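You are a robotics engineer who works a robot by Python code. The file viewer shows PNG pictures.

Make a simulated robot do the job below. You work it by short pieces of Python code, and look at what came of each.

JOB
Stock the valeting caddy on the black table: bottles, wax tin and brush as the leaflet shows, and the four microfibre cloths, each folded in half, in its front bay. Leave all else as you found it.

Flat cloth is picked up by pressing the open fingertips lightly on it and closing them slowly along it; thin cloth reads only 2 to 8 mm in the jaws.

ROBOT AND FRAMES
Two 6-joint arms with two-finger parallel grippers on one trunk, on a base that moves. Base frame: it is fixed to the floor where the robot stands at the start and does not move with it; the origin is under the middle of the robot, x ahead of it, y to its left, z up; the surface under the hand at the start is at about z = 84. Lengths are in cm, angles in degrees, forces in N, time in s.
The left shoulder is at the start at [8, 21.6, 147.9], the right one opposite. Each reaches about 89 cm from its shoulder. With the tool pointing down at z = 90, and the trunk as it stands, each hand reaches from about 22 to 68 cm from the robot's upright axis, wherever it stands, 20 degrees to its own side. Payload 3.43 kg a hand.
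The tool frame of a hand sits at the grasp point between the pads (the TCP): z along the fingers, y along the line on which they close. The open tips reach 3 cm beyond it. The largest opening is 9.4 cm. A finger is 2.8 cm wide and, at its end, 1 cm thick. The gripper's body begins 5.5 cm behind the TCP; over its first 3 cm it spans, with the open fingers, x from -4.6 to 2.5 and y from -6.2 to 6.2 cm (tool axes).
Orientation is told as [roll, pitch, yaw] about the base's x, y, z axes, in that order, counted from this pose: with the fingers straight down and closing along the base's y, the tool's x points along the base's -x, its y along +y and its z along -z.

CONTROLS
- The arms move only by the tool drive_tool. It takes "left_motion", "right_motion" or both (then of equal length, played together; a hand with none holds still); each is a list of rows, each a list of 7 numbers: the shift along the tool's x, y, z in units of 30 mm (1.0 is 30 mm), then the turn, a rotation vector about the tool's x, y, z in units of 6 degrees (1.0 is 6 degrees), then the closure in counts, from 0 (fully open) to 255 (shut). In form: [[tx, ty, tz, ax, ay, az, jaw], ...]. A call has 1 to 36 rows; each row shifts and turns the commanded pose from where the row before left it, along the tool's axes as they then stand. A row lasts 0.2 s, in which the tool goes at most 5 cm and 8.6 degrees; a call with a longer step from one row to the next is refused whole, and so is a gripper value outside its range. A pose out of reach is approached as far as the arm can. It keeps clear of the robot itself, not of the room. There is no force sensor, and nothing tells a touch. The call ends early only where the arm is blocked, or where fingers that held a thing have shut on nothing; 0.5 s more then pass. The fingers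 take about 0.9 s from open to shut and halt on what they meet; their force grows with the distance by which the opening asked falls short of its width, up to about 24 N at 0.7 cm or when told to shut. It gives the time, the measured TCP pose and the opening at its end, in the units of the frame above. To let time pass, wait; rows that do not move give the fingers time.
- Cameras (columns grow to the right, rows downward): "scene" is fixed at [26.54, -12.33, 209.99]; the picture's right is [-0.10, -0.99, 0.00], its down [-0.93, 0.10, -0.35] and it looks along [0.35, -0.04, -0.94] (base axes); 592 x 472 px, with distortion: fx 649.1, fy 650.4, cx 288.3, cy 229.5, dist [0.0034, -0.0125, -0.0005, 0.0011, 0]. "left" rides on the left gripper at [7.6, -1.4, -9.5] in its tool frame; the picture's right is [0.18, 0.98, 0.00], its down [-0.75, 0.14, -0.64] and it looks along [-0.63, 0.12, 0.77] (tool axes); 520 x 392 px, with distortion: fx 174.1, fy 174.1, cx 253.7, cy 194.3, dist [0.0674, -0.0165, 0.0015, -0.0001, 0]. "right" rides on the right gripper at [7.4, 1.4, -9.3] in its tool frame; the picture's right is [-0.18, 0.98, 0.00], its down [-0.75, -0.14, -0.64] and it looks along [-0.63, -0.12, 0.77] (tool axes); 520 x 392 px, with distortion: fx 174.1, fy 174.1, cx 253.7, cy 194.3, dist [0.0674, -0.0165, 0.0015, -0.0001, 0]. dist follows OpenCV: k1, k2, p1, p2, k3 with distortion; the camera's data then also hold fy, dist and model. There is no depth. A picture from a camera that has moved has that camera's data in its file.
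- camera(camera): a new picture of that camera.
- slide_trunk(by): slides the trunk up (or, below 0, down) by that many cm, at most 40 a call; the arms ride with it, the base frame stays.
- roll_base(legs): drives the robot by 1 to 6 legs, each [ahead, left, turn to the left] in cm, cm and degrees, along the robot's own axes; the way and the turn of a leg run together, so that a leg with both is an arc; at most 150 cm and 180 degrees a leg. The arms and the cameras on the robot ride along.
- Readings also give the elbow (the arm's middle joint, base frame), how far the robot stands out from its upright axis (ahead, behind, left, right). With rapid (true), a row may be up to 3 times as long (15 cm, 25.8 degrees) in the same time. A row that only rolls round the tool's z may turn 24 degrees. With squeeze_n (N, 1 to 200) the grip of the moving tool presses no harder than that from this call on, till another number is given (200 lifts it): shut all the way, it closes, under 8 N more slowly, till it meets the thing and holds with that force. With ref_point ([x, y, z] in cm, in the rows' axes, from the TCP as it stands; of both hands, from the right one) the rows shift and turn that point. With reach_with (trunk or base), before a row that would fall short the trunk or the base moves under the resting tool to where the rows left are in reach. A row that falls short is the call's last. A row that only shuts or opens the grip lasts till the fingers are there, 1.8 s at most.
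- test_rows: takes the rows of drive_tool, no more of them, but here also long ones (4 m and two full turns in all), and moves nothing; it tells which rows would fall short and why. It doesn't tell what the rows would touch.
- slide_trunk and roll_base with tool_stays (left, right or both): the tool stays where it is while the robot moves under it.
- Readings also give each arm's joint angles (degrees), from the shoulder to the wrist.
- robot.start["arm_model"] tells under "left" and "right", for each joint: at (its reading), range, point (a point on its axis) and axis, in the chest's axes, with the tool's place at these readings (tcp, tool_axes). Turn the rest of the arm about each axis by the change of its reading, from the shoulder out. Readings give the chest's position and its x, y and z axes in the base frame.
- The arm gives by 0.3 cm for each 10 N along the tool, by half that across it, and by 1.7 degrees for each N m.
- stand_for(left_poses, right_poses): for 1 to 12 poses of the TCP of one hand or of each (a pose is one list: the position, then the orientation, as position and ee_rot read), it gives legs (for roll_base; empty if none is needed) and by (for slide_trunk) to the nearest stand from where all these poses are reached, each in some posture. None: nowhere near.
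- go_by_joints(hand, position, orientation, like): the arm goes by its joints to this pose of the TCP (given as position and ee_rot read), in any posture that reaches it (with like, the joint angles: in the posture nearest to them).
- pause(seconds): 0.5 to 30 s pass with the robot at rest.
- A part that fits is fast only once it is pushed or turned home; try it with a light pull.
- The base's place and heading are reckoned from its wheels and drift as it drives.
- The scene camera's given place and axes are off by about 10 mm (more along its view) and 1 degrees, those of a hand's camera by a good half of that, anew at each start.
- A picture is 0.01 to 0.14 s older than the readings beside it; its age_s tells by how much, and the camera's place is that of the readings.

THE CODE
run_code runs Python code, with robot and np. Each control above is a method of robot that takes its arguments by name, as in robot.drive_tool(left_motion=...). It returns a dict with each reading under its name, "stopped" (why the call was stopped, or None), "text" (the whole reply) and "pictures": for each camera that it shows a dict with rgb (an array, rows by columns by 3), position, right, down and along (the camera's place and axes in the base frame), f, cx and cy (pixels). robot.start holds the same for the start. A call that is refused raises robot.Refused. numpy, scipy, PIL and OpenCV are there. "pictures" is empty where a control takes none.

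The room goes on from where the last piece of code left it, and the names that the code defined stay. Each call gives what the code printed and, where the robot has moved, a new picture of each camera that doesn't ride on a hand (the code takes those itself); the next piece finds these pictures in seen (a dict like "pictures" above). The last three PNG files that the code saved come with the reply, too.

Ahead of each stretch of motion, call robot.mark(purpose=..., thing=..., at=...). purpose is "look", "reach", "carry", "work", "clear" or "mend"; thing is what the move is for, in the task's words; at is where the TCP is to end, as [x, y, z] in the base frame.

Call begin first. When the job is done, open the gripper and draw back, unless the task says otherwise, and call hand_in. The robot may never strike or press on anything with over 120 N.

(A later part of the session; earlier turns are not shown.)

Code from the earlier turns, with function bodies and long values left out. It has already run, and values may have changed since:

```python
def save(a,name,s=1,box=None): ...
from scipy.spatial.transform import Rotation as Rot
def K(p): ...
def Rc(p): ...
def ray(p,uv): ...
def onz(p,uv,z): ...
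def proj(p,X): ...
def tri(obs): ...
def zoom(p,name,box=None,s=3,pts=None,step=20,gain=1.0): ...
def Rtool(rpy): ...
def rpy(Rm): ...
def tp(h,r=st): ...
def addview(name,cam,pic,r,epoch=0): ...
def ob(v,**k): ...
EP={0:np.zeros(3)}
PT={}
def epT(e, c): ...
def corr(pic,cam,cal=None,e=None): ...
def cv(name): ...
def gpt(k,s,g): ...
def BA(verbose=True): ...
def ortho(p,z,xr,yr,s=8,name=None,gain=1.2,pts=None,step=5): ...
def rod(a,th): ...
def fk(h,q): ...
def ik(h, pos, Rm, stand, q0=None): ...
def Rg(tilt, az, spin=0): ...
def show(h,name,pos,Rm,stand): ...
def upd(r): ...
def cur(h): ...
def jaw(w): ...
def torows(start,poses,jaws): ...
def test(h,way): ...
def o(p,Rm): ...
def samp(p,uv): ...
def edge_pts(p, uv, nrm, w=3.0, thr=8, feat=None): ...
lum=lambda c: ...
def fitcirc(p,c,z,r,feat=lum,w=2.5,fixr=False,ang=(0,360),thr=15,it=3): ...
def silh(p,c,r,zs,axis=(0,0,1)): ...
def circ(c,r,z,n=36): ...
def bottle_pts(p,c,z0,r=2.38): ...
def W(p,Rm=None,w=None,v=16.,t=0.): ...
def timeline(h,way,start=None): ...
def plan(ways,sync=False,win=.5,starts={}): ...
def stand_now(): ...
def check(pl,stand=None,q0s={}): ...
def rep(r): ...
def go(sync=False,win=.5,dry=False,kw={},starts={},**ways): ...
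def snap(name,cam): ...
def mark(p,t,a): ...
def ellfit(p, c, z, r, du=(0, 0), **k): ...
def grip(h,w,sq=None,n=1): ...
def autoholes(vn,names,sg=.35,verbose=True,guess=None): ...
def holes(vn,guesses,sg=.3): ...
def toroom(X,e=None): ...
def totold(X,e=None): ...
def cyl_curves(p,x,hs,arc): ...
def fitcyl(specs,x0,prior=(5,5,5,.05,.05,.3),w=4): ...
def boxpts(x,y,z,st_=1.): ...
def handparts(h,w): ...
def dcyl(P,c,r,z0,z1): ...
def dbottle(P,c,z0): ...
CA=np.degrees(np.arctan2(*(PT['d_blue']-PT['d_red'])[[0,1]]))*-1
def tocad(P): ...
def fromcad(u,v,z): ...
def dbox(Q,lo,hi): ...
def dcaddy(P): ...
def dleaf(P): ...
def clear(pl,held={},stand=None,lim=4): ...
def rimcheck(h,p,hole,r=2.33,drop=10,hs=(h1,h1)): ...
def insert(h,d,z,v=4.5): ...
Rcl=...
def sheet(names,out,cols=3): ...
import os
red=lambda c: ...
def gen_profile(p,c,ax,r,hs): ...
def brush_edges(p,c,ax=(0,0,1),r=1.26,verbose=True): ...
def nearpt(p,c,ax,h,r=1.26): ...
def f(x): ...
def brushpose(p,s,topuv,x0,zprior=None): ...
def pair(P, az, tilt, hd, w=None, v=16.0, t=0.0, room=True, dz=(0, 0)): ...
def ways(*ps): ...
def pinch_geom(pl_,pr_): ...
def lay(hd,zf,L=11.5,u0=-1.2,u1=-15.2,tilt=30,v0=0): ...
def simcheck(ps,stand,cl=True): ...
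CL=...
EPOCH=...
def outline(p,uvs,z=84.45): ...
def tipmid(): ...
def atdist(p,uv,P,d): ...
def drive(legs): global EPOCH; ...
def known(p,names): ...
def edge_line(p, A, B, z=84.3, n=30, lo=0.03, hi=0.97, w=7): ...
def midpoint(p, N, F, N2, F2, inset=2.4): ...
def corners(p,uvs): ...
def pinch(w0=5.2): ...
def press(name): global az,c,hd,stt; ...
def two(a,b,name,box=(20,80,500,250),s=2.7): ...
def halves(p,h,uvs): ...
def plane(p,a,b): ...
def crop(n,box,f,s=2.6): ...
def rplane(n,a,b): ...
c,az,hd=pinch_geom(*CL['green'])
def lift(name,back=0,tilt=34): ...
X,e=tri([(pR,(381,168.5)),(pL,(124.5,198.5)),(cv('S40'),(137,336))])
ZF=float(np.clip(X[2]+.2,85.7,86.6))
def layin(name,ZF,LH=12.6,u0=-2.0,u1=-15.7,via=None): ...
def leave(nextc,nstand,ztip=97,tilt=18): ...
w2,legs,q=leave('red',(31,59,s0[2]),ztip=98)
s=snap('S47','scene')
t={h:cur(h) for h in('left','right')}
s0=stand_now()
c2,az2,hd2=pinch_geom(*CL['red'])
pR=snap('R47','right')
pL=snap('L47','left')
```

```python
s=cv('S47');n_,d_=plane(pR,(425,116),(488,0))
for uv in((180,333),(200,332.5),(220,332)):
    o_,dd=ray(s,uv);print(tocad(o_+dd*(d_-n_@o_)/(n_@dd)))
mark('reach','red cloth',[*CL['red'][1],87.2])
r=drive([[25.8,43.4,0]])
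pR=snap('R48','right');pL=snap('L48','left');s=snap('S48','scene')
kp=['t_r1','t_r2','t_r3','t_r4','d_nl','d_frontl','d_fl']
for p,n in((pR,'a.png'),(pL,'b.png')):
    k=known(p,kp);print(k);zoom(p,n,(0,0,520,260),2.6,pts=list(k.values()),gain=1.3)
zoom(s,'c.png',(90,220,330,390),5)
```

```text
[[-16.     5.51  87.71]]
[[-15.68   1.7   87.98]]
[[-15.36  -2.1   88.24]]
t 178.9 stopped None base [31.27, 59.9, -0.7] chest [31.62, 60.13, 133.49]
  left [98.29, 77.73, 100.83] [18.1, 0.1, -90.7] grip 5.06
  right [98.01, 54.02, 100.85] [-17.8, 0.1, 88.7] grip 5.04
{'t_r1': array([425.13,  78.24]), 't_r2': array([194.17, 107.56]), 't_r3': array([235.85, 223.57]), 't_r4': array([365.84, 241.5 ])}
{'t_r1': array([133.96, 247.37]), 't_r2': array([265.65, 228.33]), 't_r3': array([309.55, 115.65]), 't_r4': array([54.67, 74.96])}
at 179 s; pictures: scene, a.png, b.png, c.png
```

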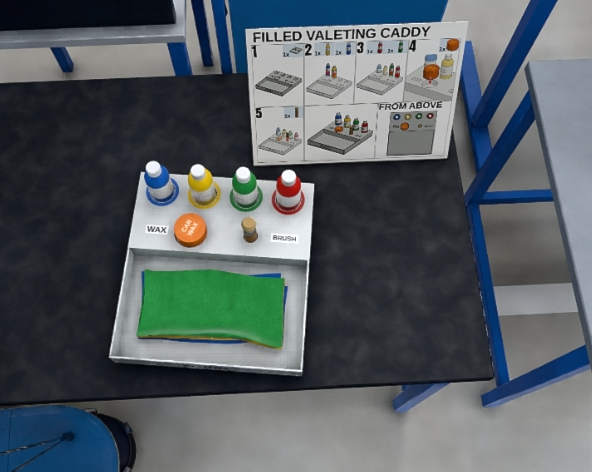

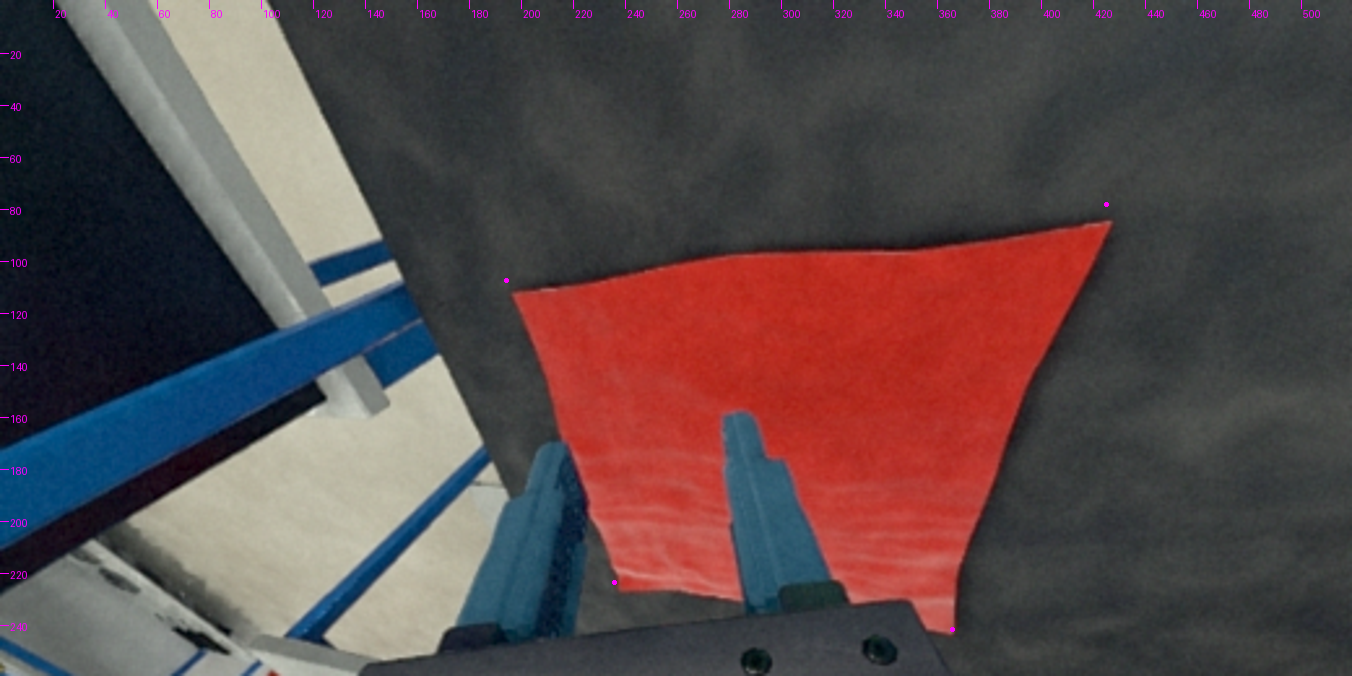

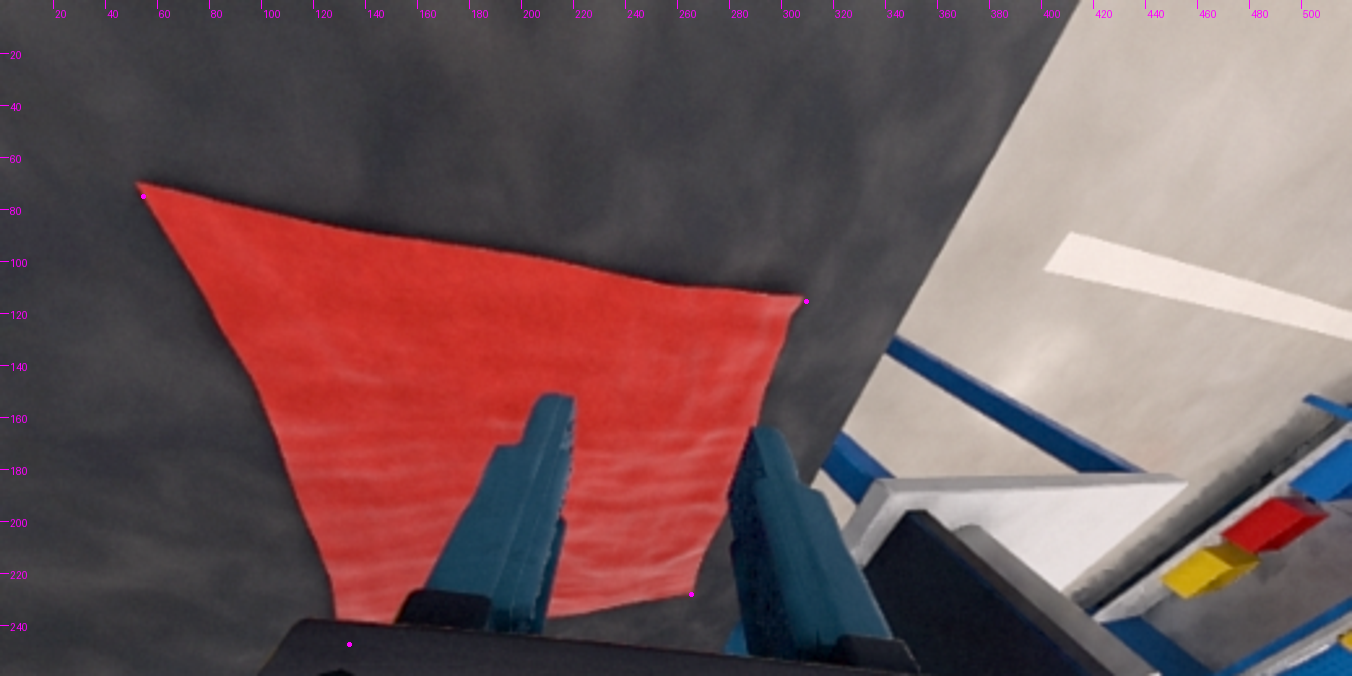

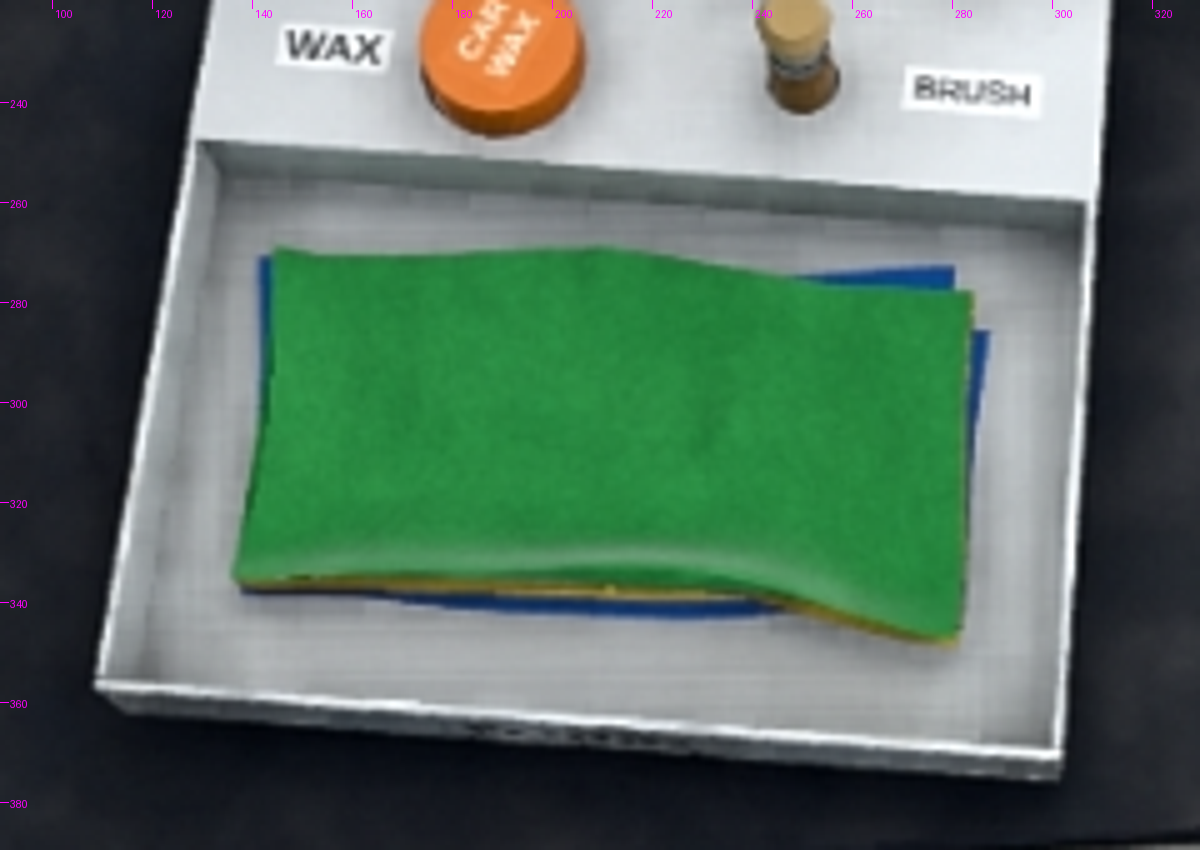

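```python
ob('R48',t_r1=(427.3,84,.7),t_r2=(196.3,111.8,.6),t_r3=(238,226.3,.8),t_r4=(366.3,243,.8))
ob('L48',t_r4=(50.8,69.3,.7),t_r3=(308.3,113.3,.6),t_r2=(265.5,227.5,.7))
BA(False);print(EP[EPOCH],{k:PT[k] for k in PT if k[:3]=='t_r'})
pR=cv('R48');pL=cv('L48')
N,F=corners(pR,[(427.3,84),(196.3,111.8)]);N2,F2=corners(pL,[(50.8,69.3),(308.3,113.3)]);print(N,F,N2,F2)
print('far left corner by both hands',tri([(pR,(238,226.3)),(pL,(308.3,113.3))]))
qr,er=midpoint(pR,N,F,N2,F2);ql,el=midpoint(pL,N2,F2,N,F)
ortho(pR,84.3,(78,120),(44,86),14,'a.png',pts=list(er)+[qr]);ortho(pL,84.3,(78,120),(44,86),14,'b.png',pts=list(el)+[ql]);sheet(['a.png','b.png'],'c.png',2);os.remove('a.png');os.remove('b.png')
```

```text
[ 0.19 -0.65 -0.12] {'t_r1': array([83.83, 51.36, 84.32]), 't_r2': array([112.2 ,  50.42,  84.44]), 't_r3': array([112.77,  78.24,  84.89]), 't_r4': array([84.3 , 79.55, 84.29])}
[83.79 51.4  84.3 ] [112.37  50.5   84.3 ] [84.32 79.54 84.3 ] [113.22  78.05  84.3 ]
far left corner by both hands (array([112.64,  78.26,  85.1 ]), [array([ 0.1, -0. ]), array([0.1, 0. ])])
side 28.7 edge mid [98.05 50.4 ] by edge [98.11 52.79] by strip [98.13 52.79]
side 29.0 edge mid [98.76 78.61] by edge [98.7  76.22] by strip [98.81 76.21]
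at 179 s; pictures: c.png
```

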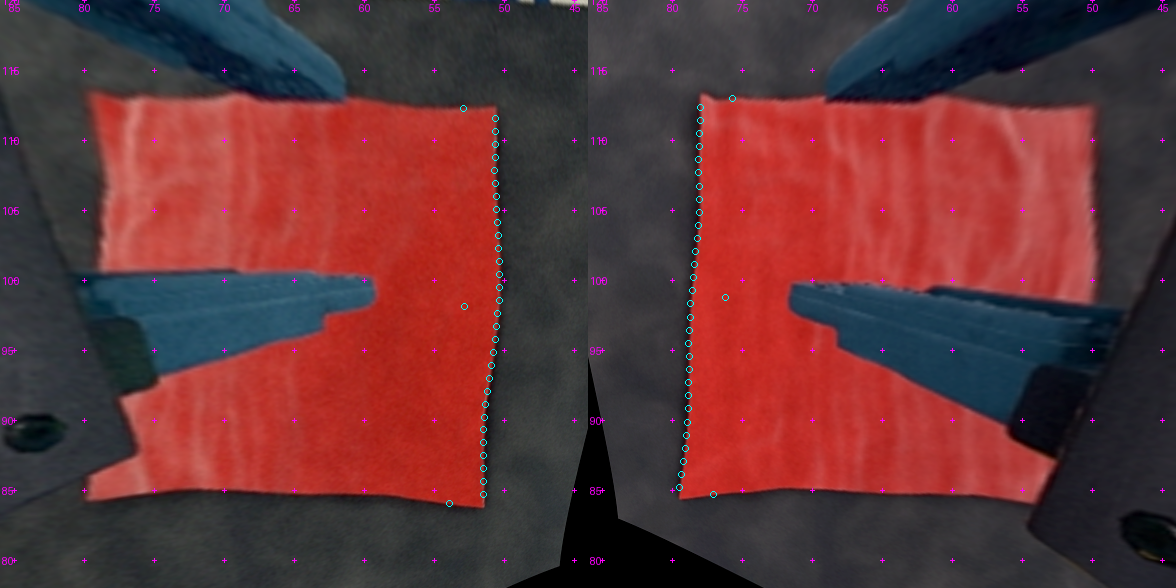

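```python
CL['red']=((98.62,76.2),(98.08,52.8))
r=press('red')
pR0=snap('R49','right');pL0=snap('L49','left')
if all(.15<r[h+'_position'][2]-86.85<.6 for h in('left','right')):
    mark('work','red cloth',cur('right')[0]);r=pinch()
pR=snap('R50','right');pL=snap('L50','left')
two(pR0,pR,'a.png');two(pL0,pL,'b.png',(0,70,480,240))
```

```text
[98.35 64.5 ] -1.3219756595369976 11.703114969955651
left near: fing-table -0.4@10
right near: fing-table -0.4@10
hands 14.2@6
left 10 rows; err 0.01 margin 10@0 maxdq 8 minelbowangle 53 low elbow [ 64.  80. 106.] q end [ -4.  41.  53.  -0. -94. -87.]
right 10 rows; err 0.01 margin 12@0 maxdq 9 minelbowangle 44 low elbow [ 64.  46. 108.] q end [-15.  46.  44.   0. -90. -74.]
t 181.0 stopped None base [31.27, 59.89, -0.7] chest [31.39, 60.01, 133.52]
  left [98.22, 76.89, 87.17] [0.1, 0.1, -91.2] grip 5.06
  right [97.75, 53.41, 87.19] [-0.2, 0.1, 88.7] grip 5.04
commanded [array([98.31, 76.93, 86.85]), array([97.82, 53.53, 86.85])]
t 185.8 stopped None base [31.28, 59.89, -0.7] chest [31.42, 60.03, 133.5]
  left [98.35, 76.79, 87.22] [0.3, 0.1, -90.9] grip 0.24
  right [97.74, 53.48, 87.19] [-0.3, 0.2, 88.7] grip 0.24
at 186 s; pictures: scene, a.png, b.png
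```

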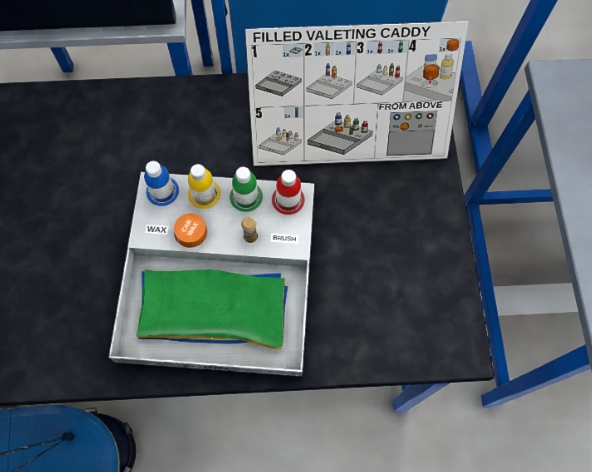

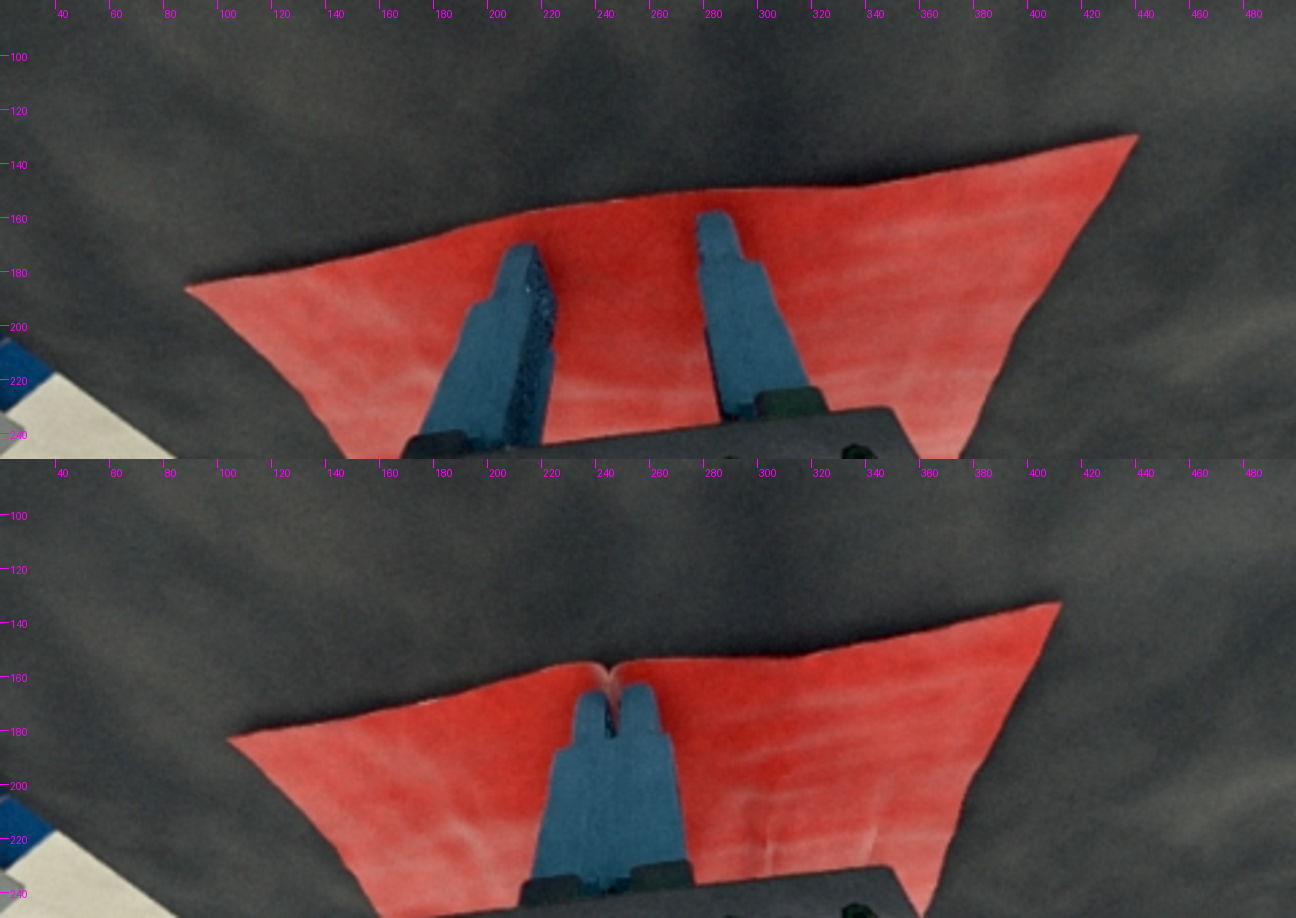

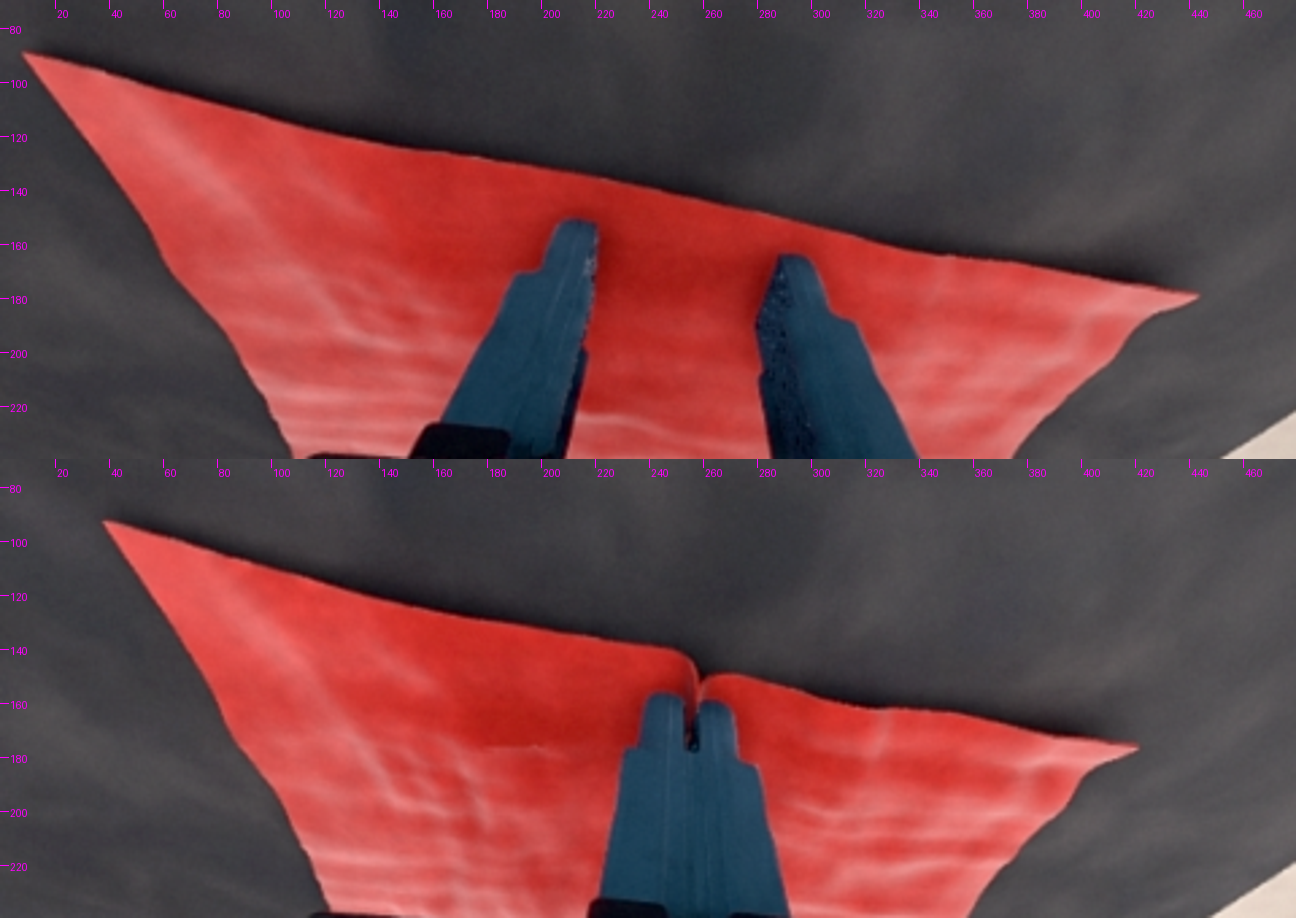

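```python
r=lift('red',5)
pR=snap('R51','right');pL=snap('L51','left');two(pR,pL,'a.png',(100,50,400,250),3)
if not r['stopped'] and min(r['left_grip_width'],r['right_grip_width'])>.1:
    mark('carry','red cloth',pair(fromcad(-17,0,87.4),CA,26,hd)['right']['p'])
    r=drive([[-26.2,-44.5,0]])
    pR=snap('R52','right');pL=snap('L52','left');s=snap('S52','scene')
    kp=['d_nl','d_frontl','d_fl','d_nr','d_frontr','d_fr']
    for p,n in((pR,'b.png'),(pL,'c.png')):
        k=known(p,kp);print(k);zoom(p,n,(0,0,520,260),2.6,pts=list(k.values()),gain=1.3)
```

```text
left near: fing-table -0.1@0
right near: fing-table -0.1@0
hands 14.2@1
left 14 rows; err 0.01 margin 9@12 maxdq 7 minelbowangle 53 low elbow [ 57.  80. 102.] q end [  -5.   23.  117.   -3. -106.  -87.]
right 14 rows; err 0.01 margin 10@12 maxdq 8 minelbowangle 44 low elbow [ 57.  45. 103.] q end [ -22.   26.  111.  -13. -105.  -75.]
t 188.8 stopped None base [31.27, 59.89, -0.7] chest [31.56, 60.02, 133.49]
  left [91.57, 76.98, 106.72] [33.9, 0.3, -91.4] grip 0.24
  right [90.97, 53.61, 106.77] [-34.0, 0.1, 88.8] grip 0.24
t 193.8 stopped None base [3.79, 14.72, -0.5] chest [3.96, 14.82, 133.5]
  left [63.87, 32.03, 106.76] [33.9, 0.3, -91.1] grip 0.24
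  right [63.48, 8.65, 106.73] [-34.0, 0.1, 89.1] grip 0.24
{'d_nl': array([261.14, 143.38]), 'd_frontl': array([401.29, 183.97]), 'd_fl': array([196.81, 126.27])}
{'d_nl': array([234.  , 197.27]), 'd_frontl': array([104.97, 215.95]), 'd_fl': array([284.35, 188.31])}
at 195 s; pictures: scene, a.png, b.png, c.png
```

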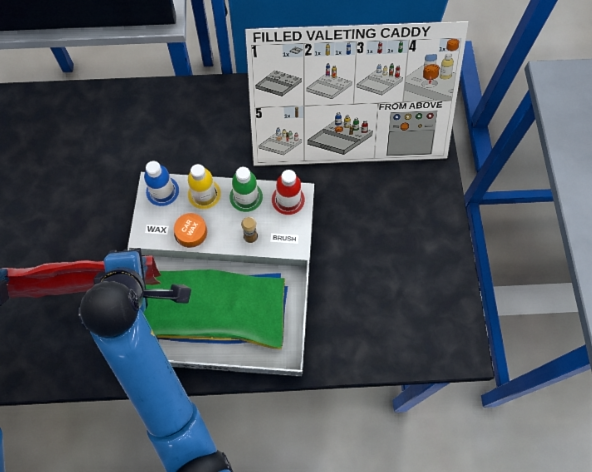

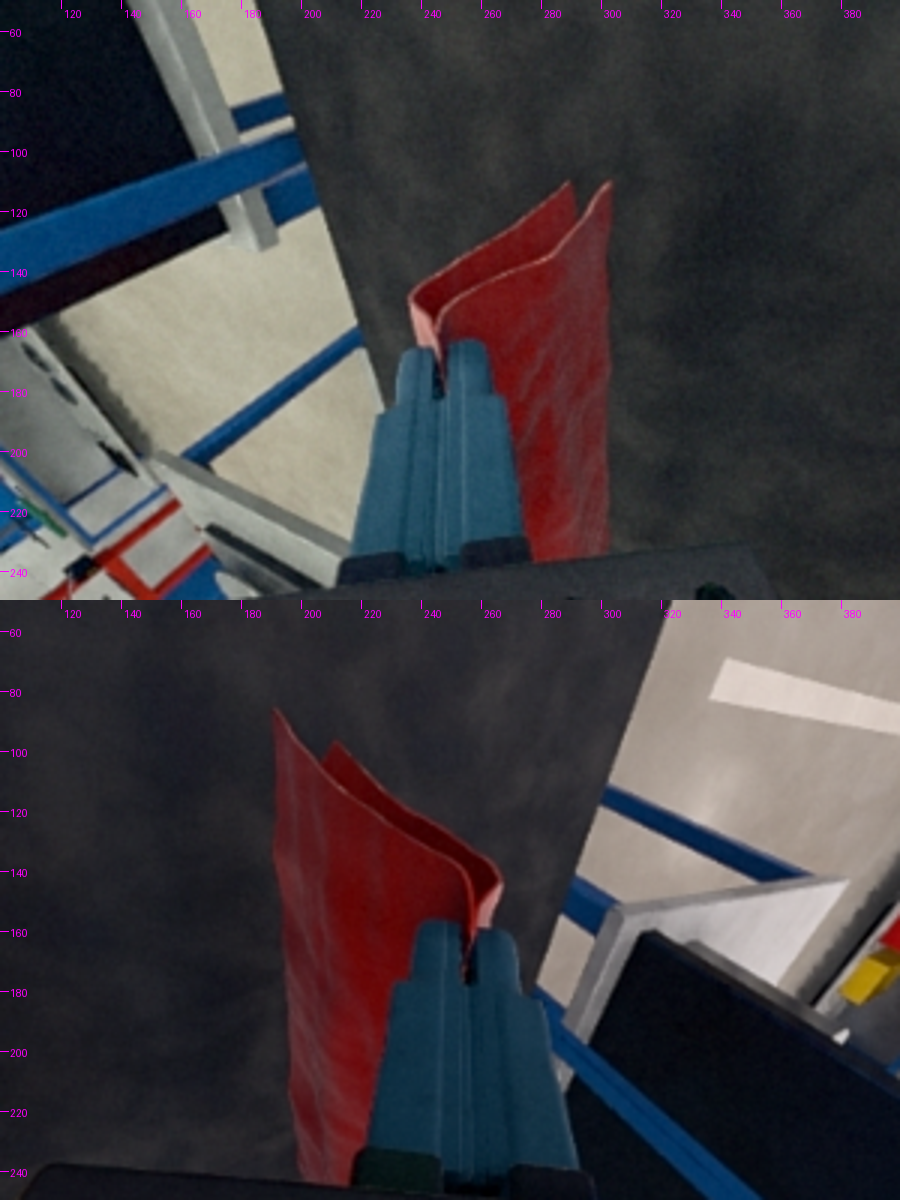

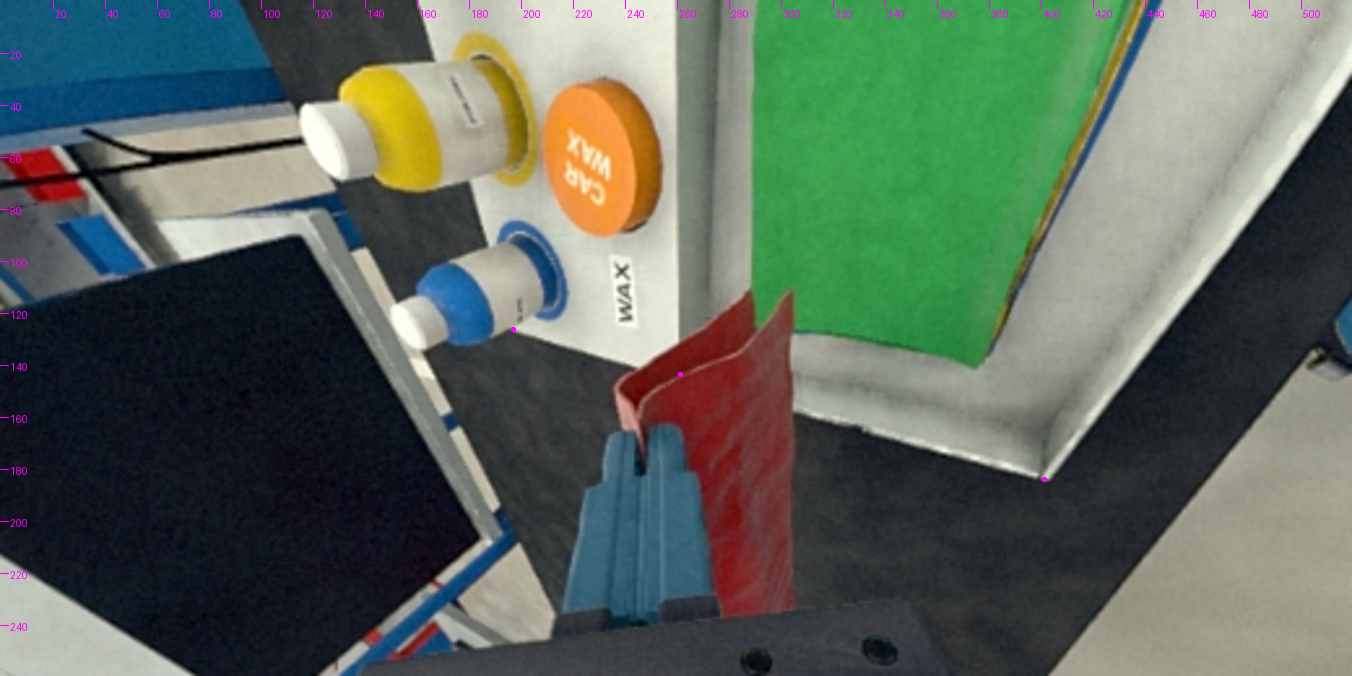

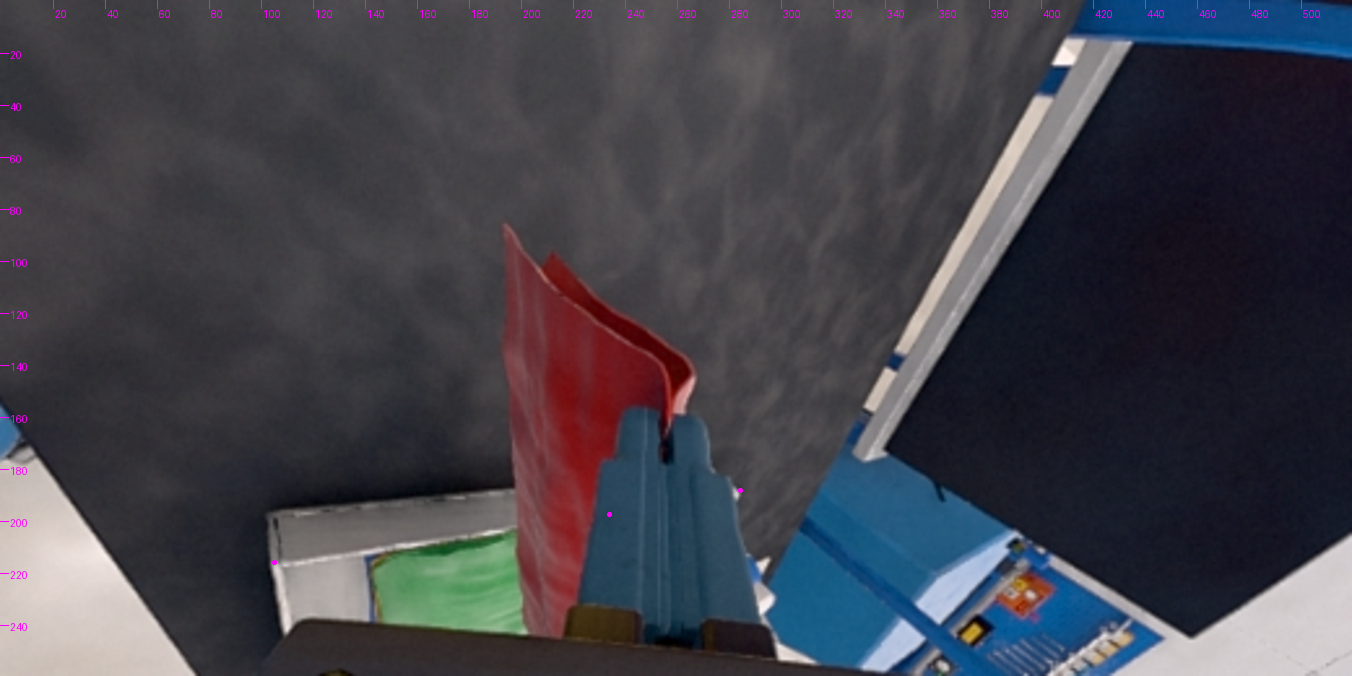

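```python
X,e=tri([(pR,(375,141)),(cv('R47'),(412.3,139)),(cv('S48'),(136.3,334.5))]);print(tocad(X),e)
ZF=86.4;LH=12.6;hd1=hd+.1
ps=[pair(fromcad(-5.2,1.5,104.2),CA,32,hd1,v=16),pair(fromcad(-4.2,0,ZF+LH+2.8),CA,30,hd1,v=8),pair(fromcad(-3.0,0,ZF+LH+.4),CA,29,hd1,v=5),
    pair(fromcad(-5.3,0,ZF+LH-.7),CA,29,hd1,v=5),pair(fromcad(-10.7,0,ZF+LH-4.6),CA,29,hd1,v=7),pair(fromcad(-16.2,0,88.9),CA,28,hd1,v=7),pair(fromcad(-17.3,0,87.5),CA,26,hd1,v=4)]
w=ways(*ps);pl=plan(w,True);check(pl);clear(pl,lim=3)
clear(plan(ways(pair(fromcad(-17.3,0,87.5),CA,26,hd1,1.8)),starts={h:(w[h][-1]['p'],w[h][-1]['R']) for h in w}),lim=3)
```

```text
[[-16.8   13.88  87.18]] [array([-0.3,  0.9]), array([ 0.4, -1.2]), array([-0.1, -0. ])]
left 29 rows; err 0.01 margin 8@0 maxdq 4 minelbowangle 86 low elbow [21. 30. 99.] q end [-34.  12. 103. -10. -91. -68.]
right 29 rows; err 0.01 margin 6@6 maxdq 4 minelbowangle 110 low elbow [12. -7. 97.] q end [  6.  -5. 123.  -2. -92. -87.]
left near: fing-caddy 0.8@28, fing-table 2.7@28
right near: fing-caddy 0.8@28, fing-table 2.7@28
hands 14.1@1
left near: fing-caddy 0.2@0, fing-table 2.4@0
right near: fing-caddy 0.2@0, fing-table 2.4@0
hands 14.4@0
at 195 s; pictures: none, as the robot has not moved
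```

```python
ps[-1]=pair(fromcad(-17.1,0,87.6),CA,26,hd1,v=4);w=ways(*ps)
mark('carry','red cloth',w['right'][-1]['p'])
r=go(sync=True,**w)
pR=snap('R53','right');pL=snap('L53','left');s=snap('S53','scene')
zoom(pR,'a.png',(60,60,380,260),3,gain=1.1);zoom(pL,'b.png',(120,50,440,250),3,gain=1.1);zoom(s,'c.png',(90,220,330,390),5)
```

```text
left 29 rows; err 0.01 margin 8@0 maxdq 4 minelbowangle 86 low elbow [21. 30. 99.] q end [-34.  12. 103. -10. -91. -68.]
right 29 rows; err 0.01 margin 6@6 maxdq 4 minelbowangle 110 low elbow [13. -7. 97.] q end [  6.  -5. 122.  -2. -92. -87.]
t 201.4 stopped None base [3.79, 14.72, -0.5] chest [3.99, 14.86, 133.49]
  left [55.35, 11.12, 90.29] [26.2, 0.1, -100.6] grip 0.24
  right [50.98, -11.98, 90.27] [-25.9, 0.3, 79.4] grip 0.24
at 201 s; pictures: scene, a.png, b.png, c.png
```

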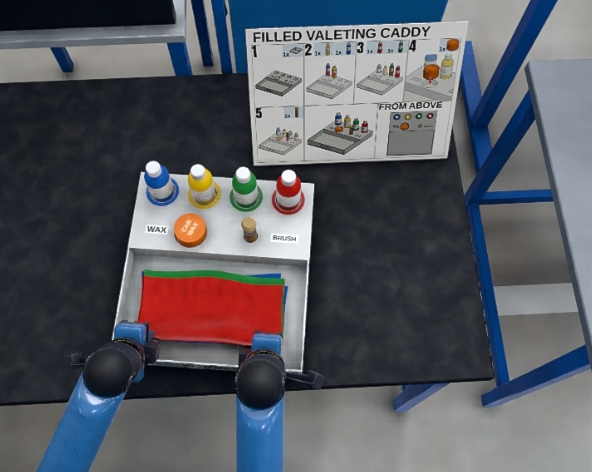

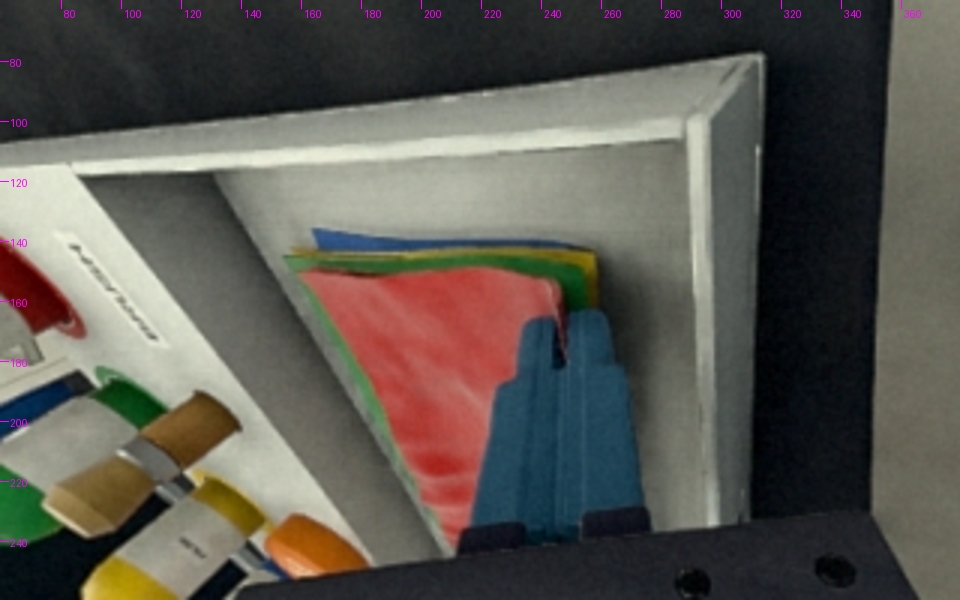

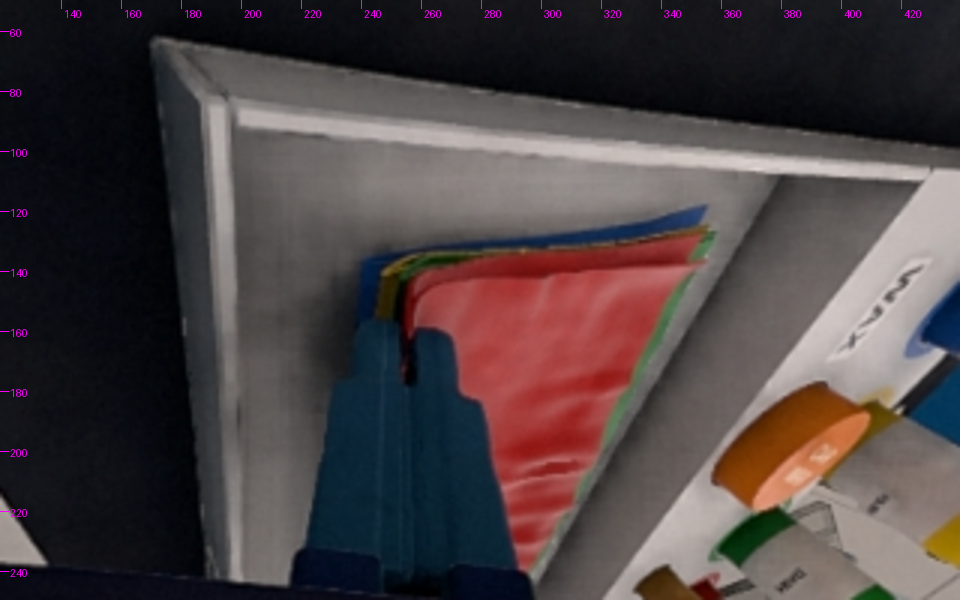

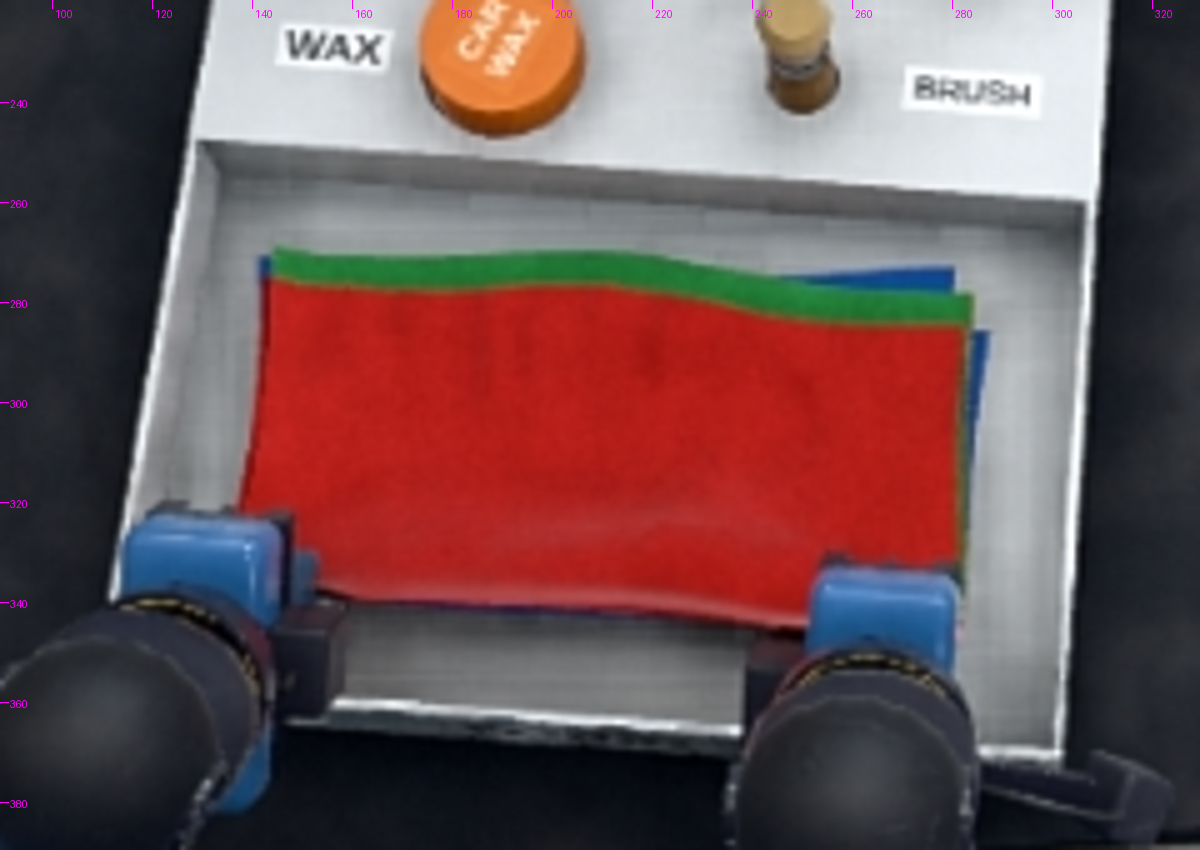

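```python
T=tipmid();P=(T['left']+T['right'])/2;tz=Rcl('left',CA,26)[:,2]
ps=[pair(P-4*tz,CA,27,hd1,1.8,v=7),pair(P-7*tz+[0,0,.5],CA,32,hd1+1,4,v=12),pair(fromcad(-20,0,98),CA,40,hd1+8,9.4,v=14)]
w=ways(*ps)
mark('clear','red cloth',w['right'][-1]['p'])
r=grip(['left','right'],1.8)
pl=plan(w,True);check(pl);clear(pl,lim=3)
r=go(sync=True,**w)
pR=snap('R54','right');pL=snap('L54','left');s=snap('S54','scene')
zoom(pR,'a.png',(60,40,400,260),3.5,gain=1.1);zoom(pL,'b.png',(100,30,440,250),3.5,gain=1.2);zoom(s,'c.png',(90,140,330,390),4.5)
```

```text
t 202.2 stopped None base [3.79, 14.72, -0.5] chest [3.98, 14.88, 133.49]
  left [55.28, 11.15, 90.31] [26.2, 0.1, -100.6] grip 1.84
  right [50.99, -11.99, 90.34] [-25.9, 0.3, 79.4] grip 1.76
left 10 rows; err 0.00 margin 18@9 maxdq 5 minelbowangle 103 low elbow [17. 34. 98.] q end [-26.   3. 129. -10. -93. -78.]
right 10 rows; err 0.01 margin 5@9 maxdq 5 minelbowangle 123 low elbow [12. -7. 97.] q end [  25.   -9.  142.   10.  -94. -101.]
left near: fing-caddy 0.3@0, fing-table 2.8@0
right near: fing-caddy 0.3@0, fing-table 2.8@0
hands 14.3@0
left 10 rows; err 0.00 margin 18@9 maxdq 5 minelbowangle 103 low elbow [17. 34. 98.] q end [-26.   3. 129. -10. -93. -78.]
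right 10 rows; err 0.01 margin 5@9 maxdq 5 minelbowangle 123 low elbow [12. -7. 97.] q end [  25.   -9.  142.   10.  -94. -101.]
t 204.5 stopped None base [3.79, 14.72, -0.5] chest [3.97, 14.88, 133.49]
  left [53.38, 19.69, 100.33] [39.8, -0.2, -100.6] grip 9.36
  right [46.01, -19.43, 100.23] [-39.8, -0.3, 79.3] grip 9.4
at 205 s; pictures: scene, a.png, b.png, c.png
```

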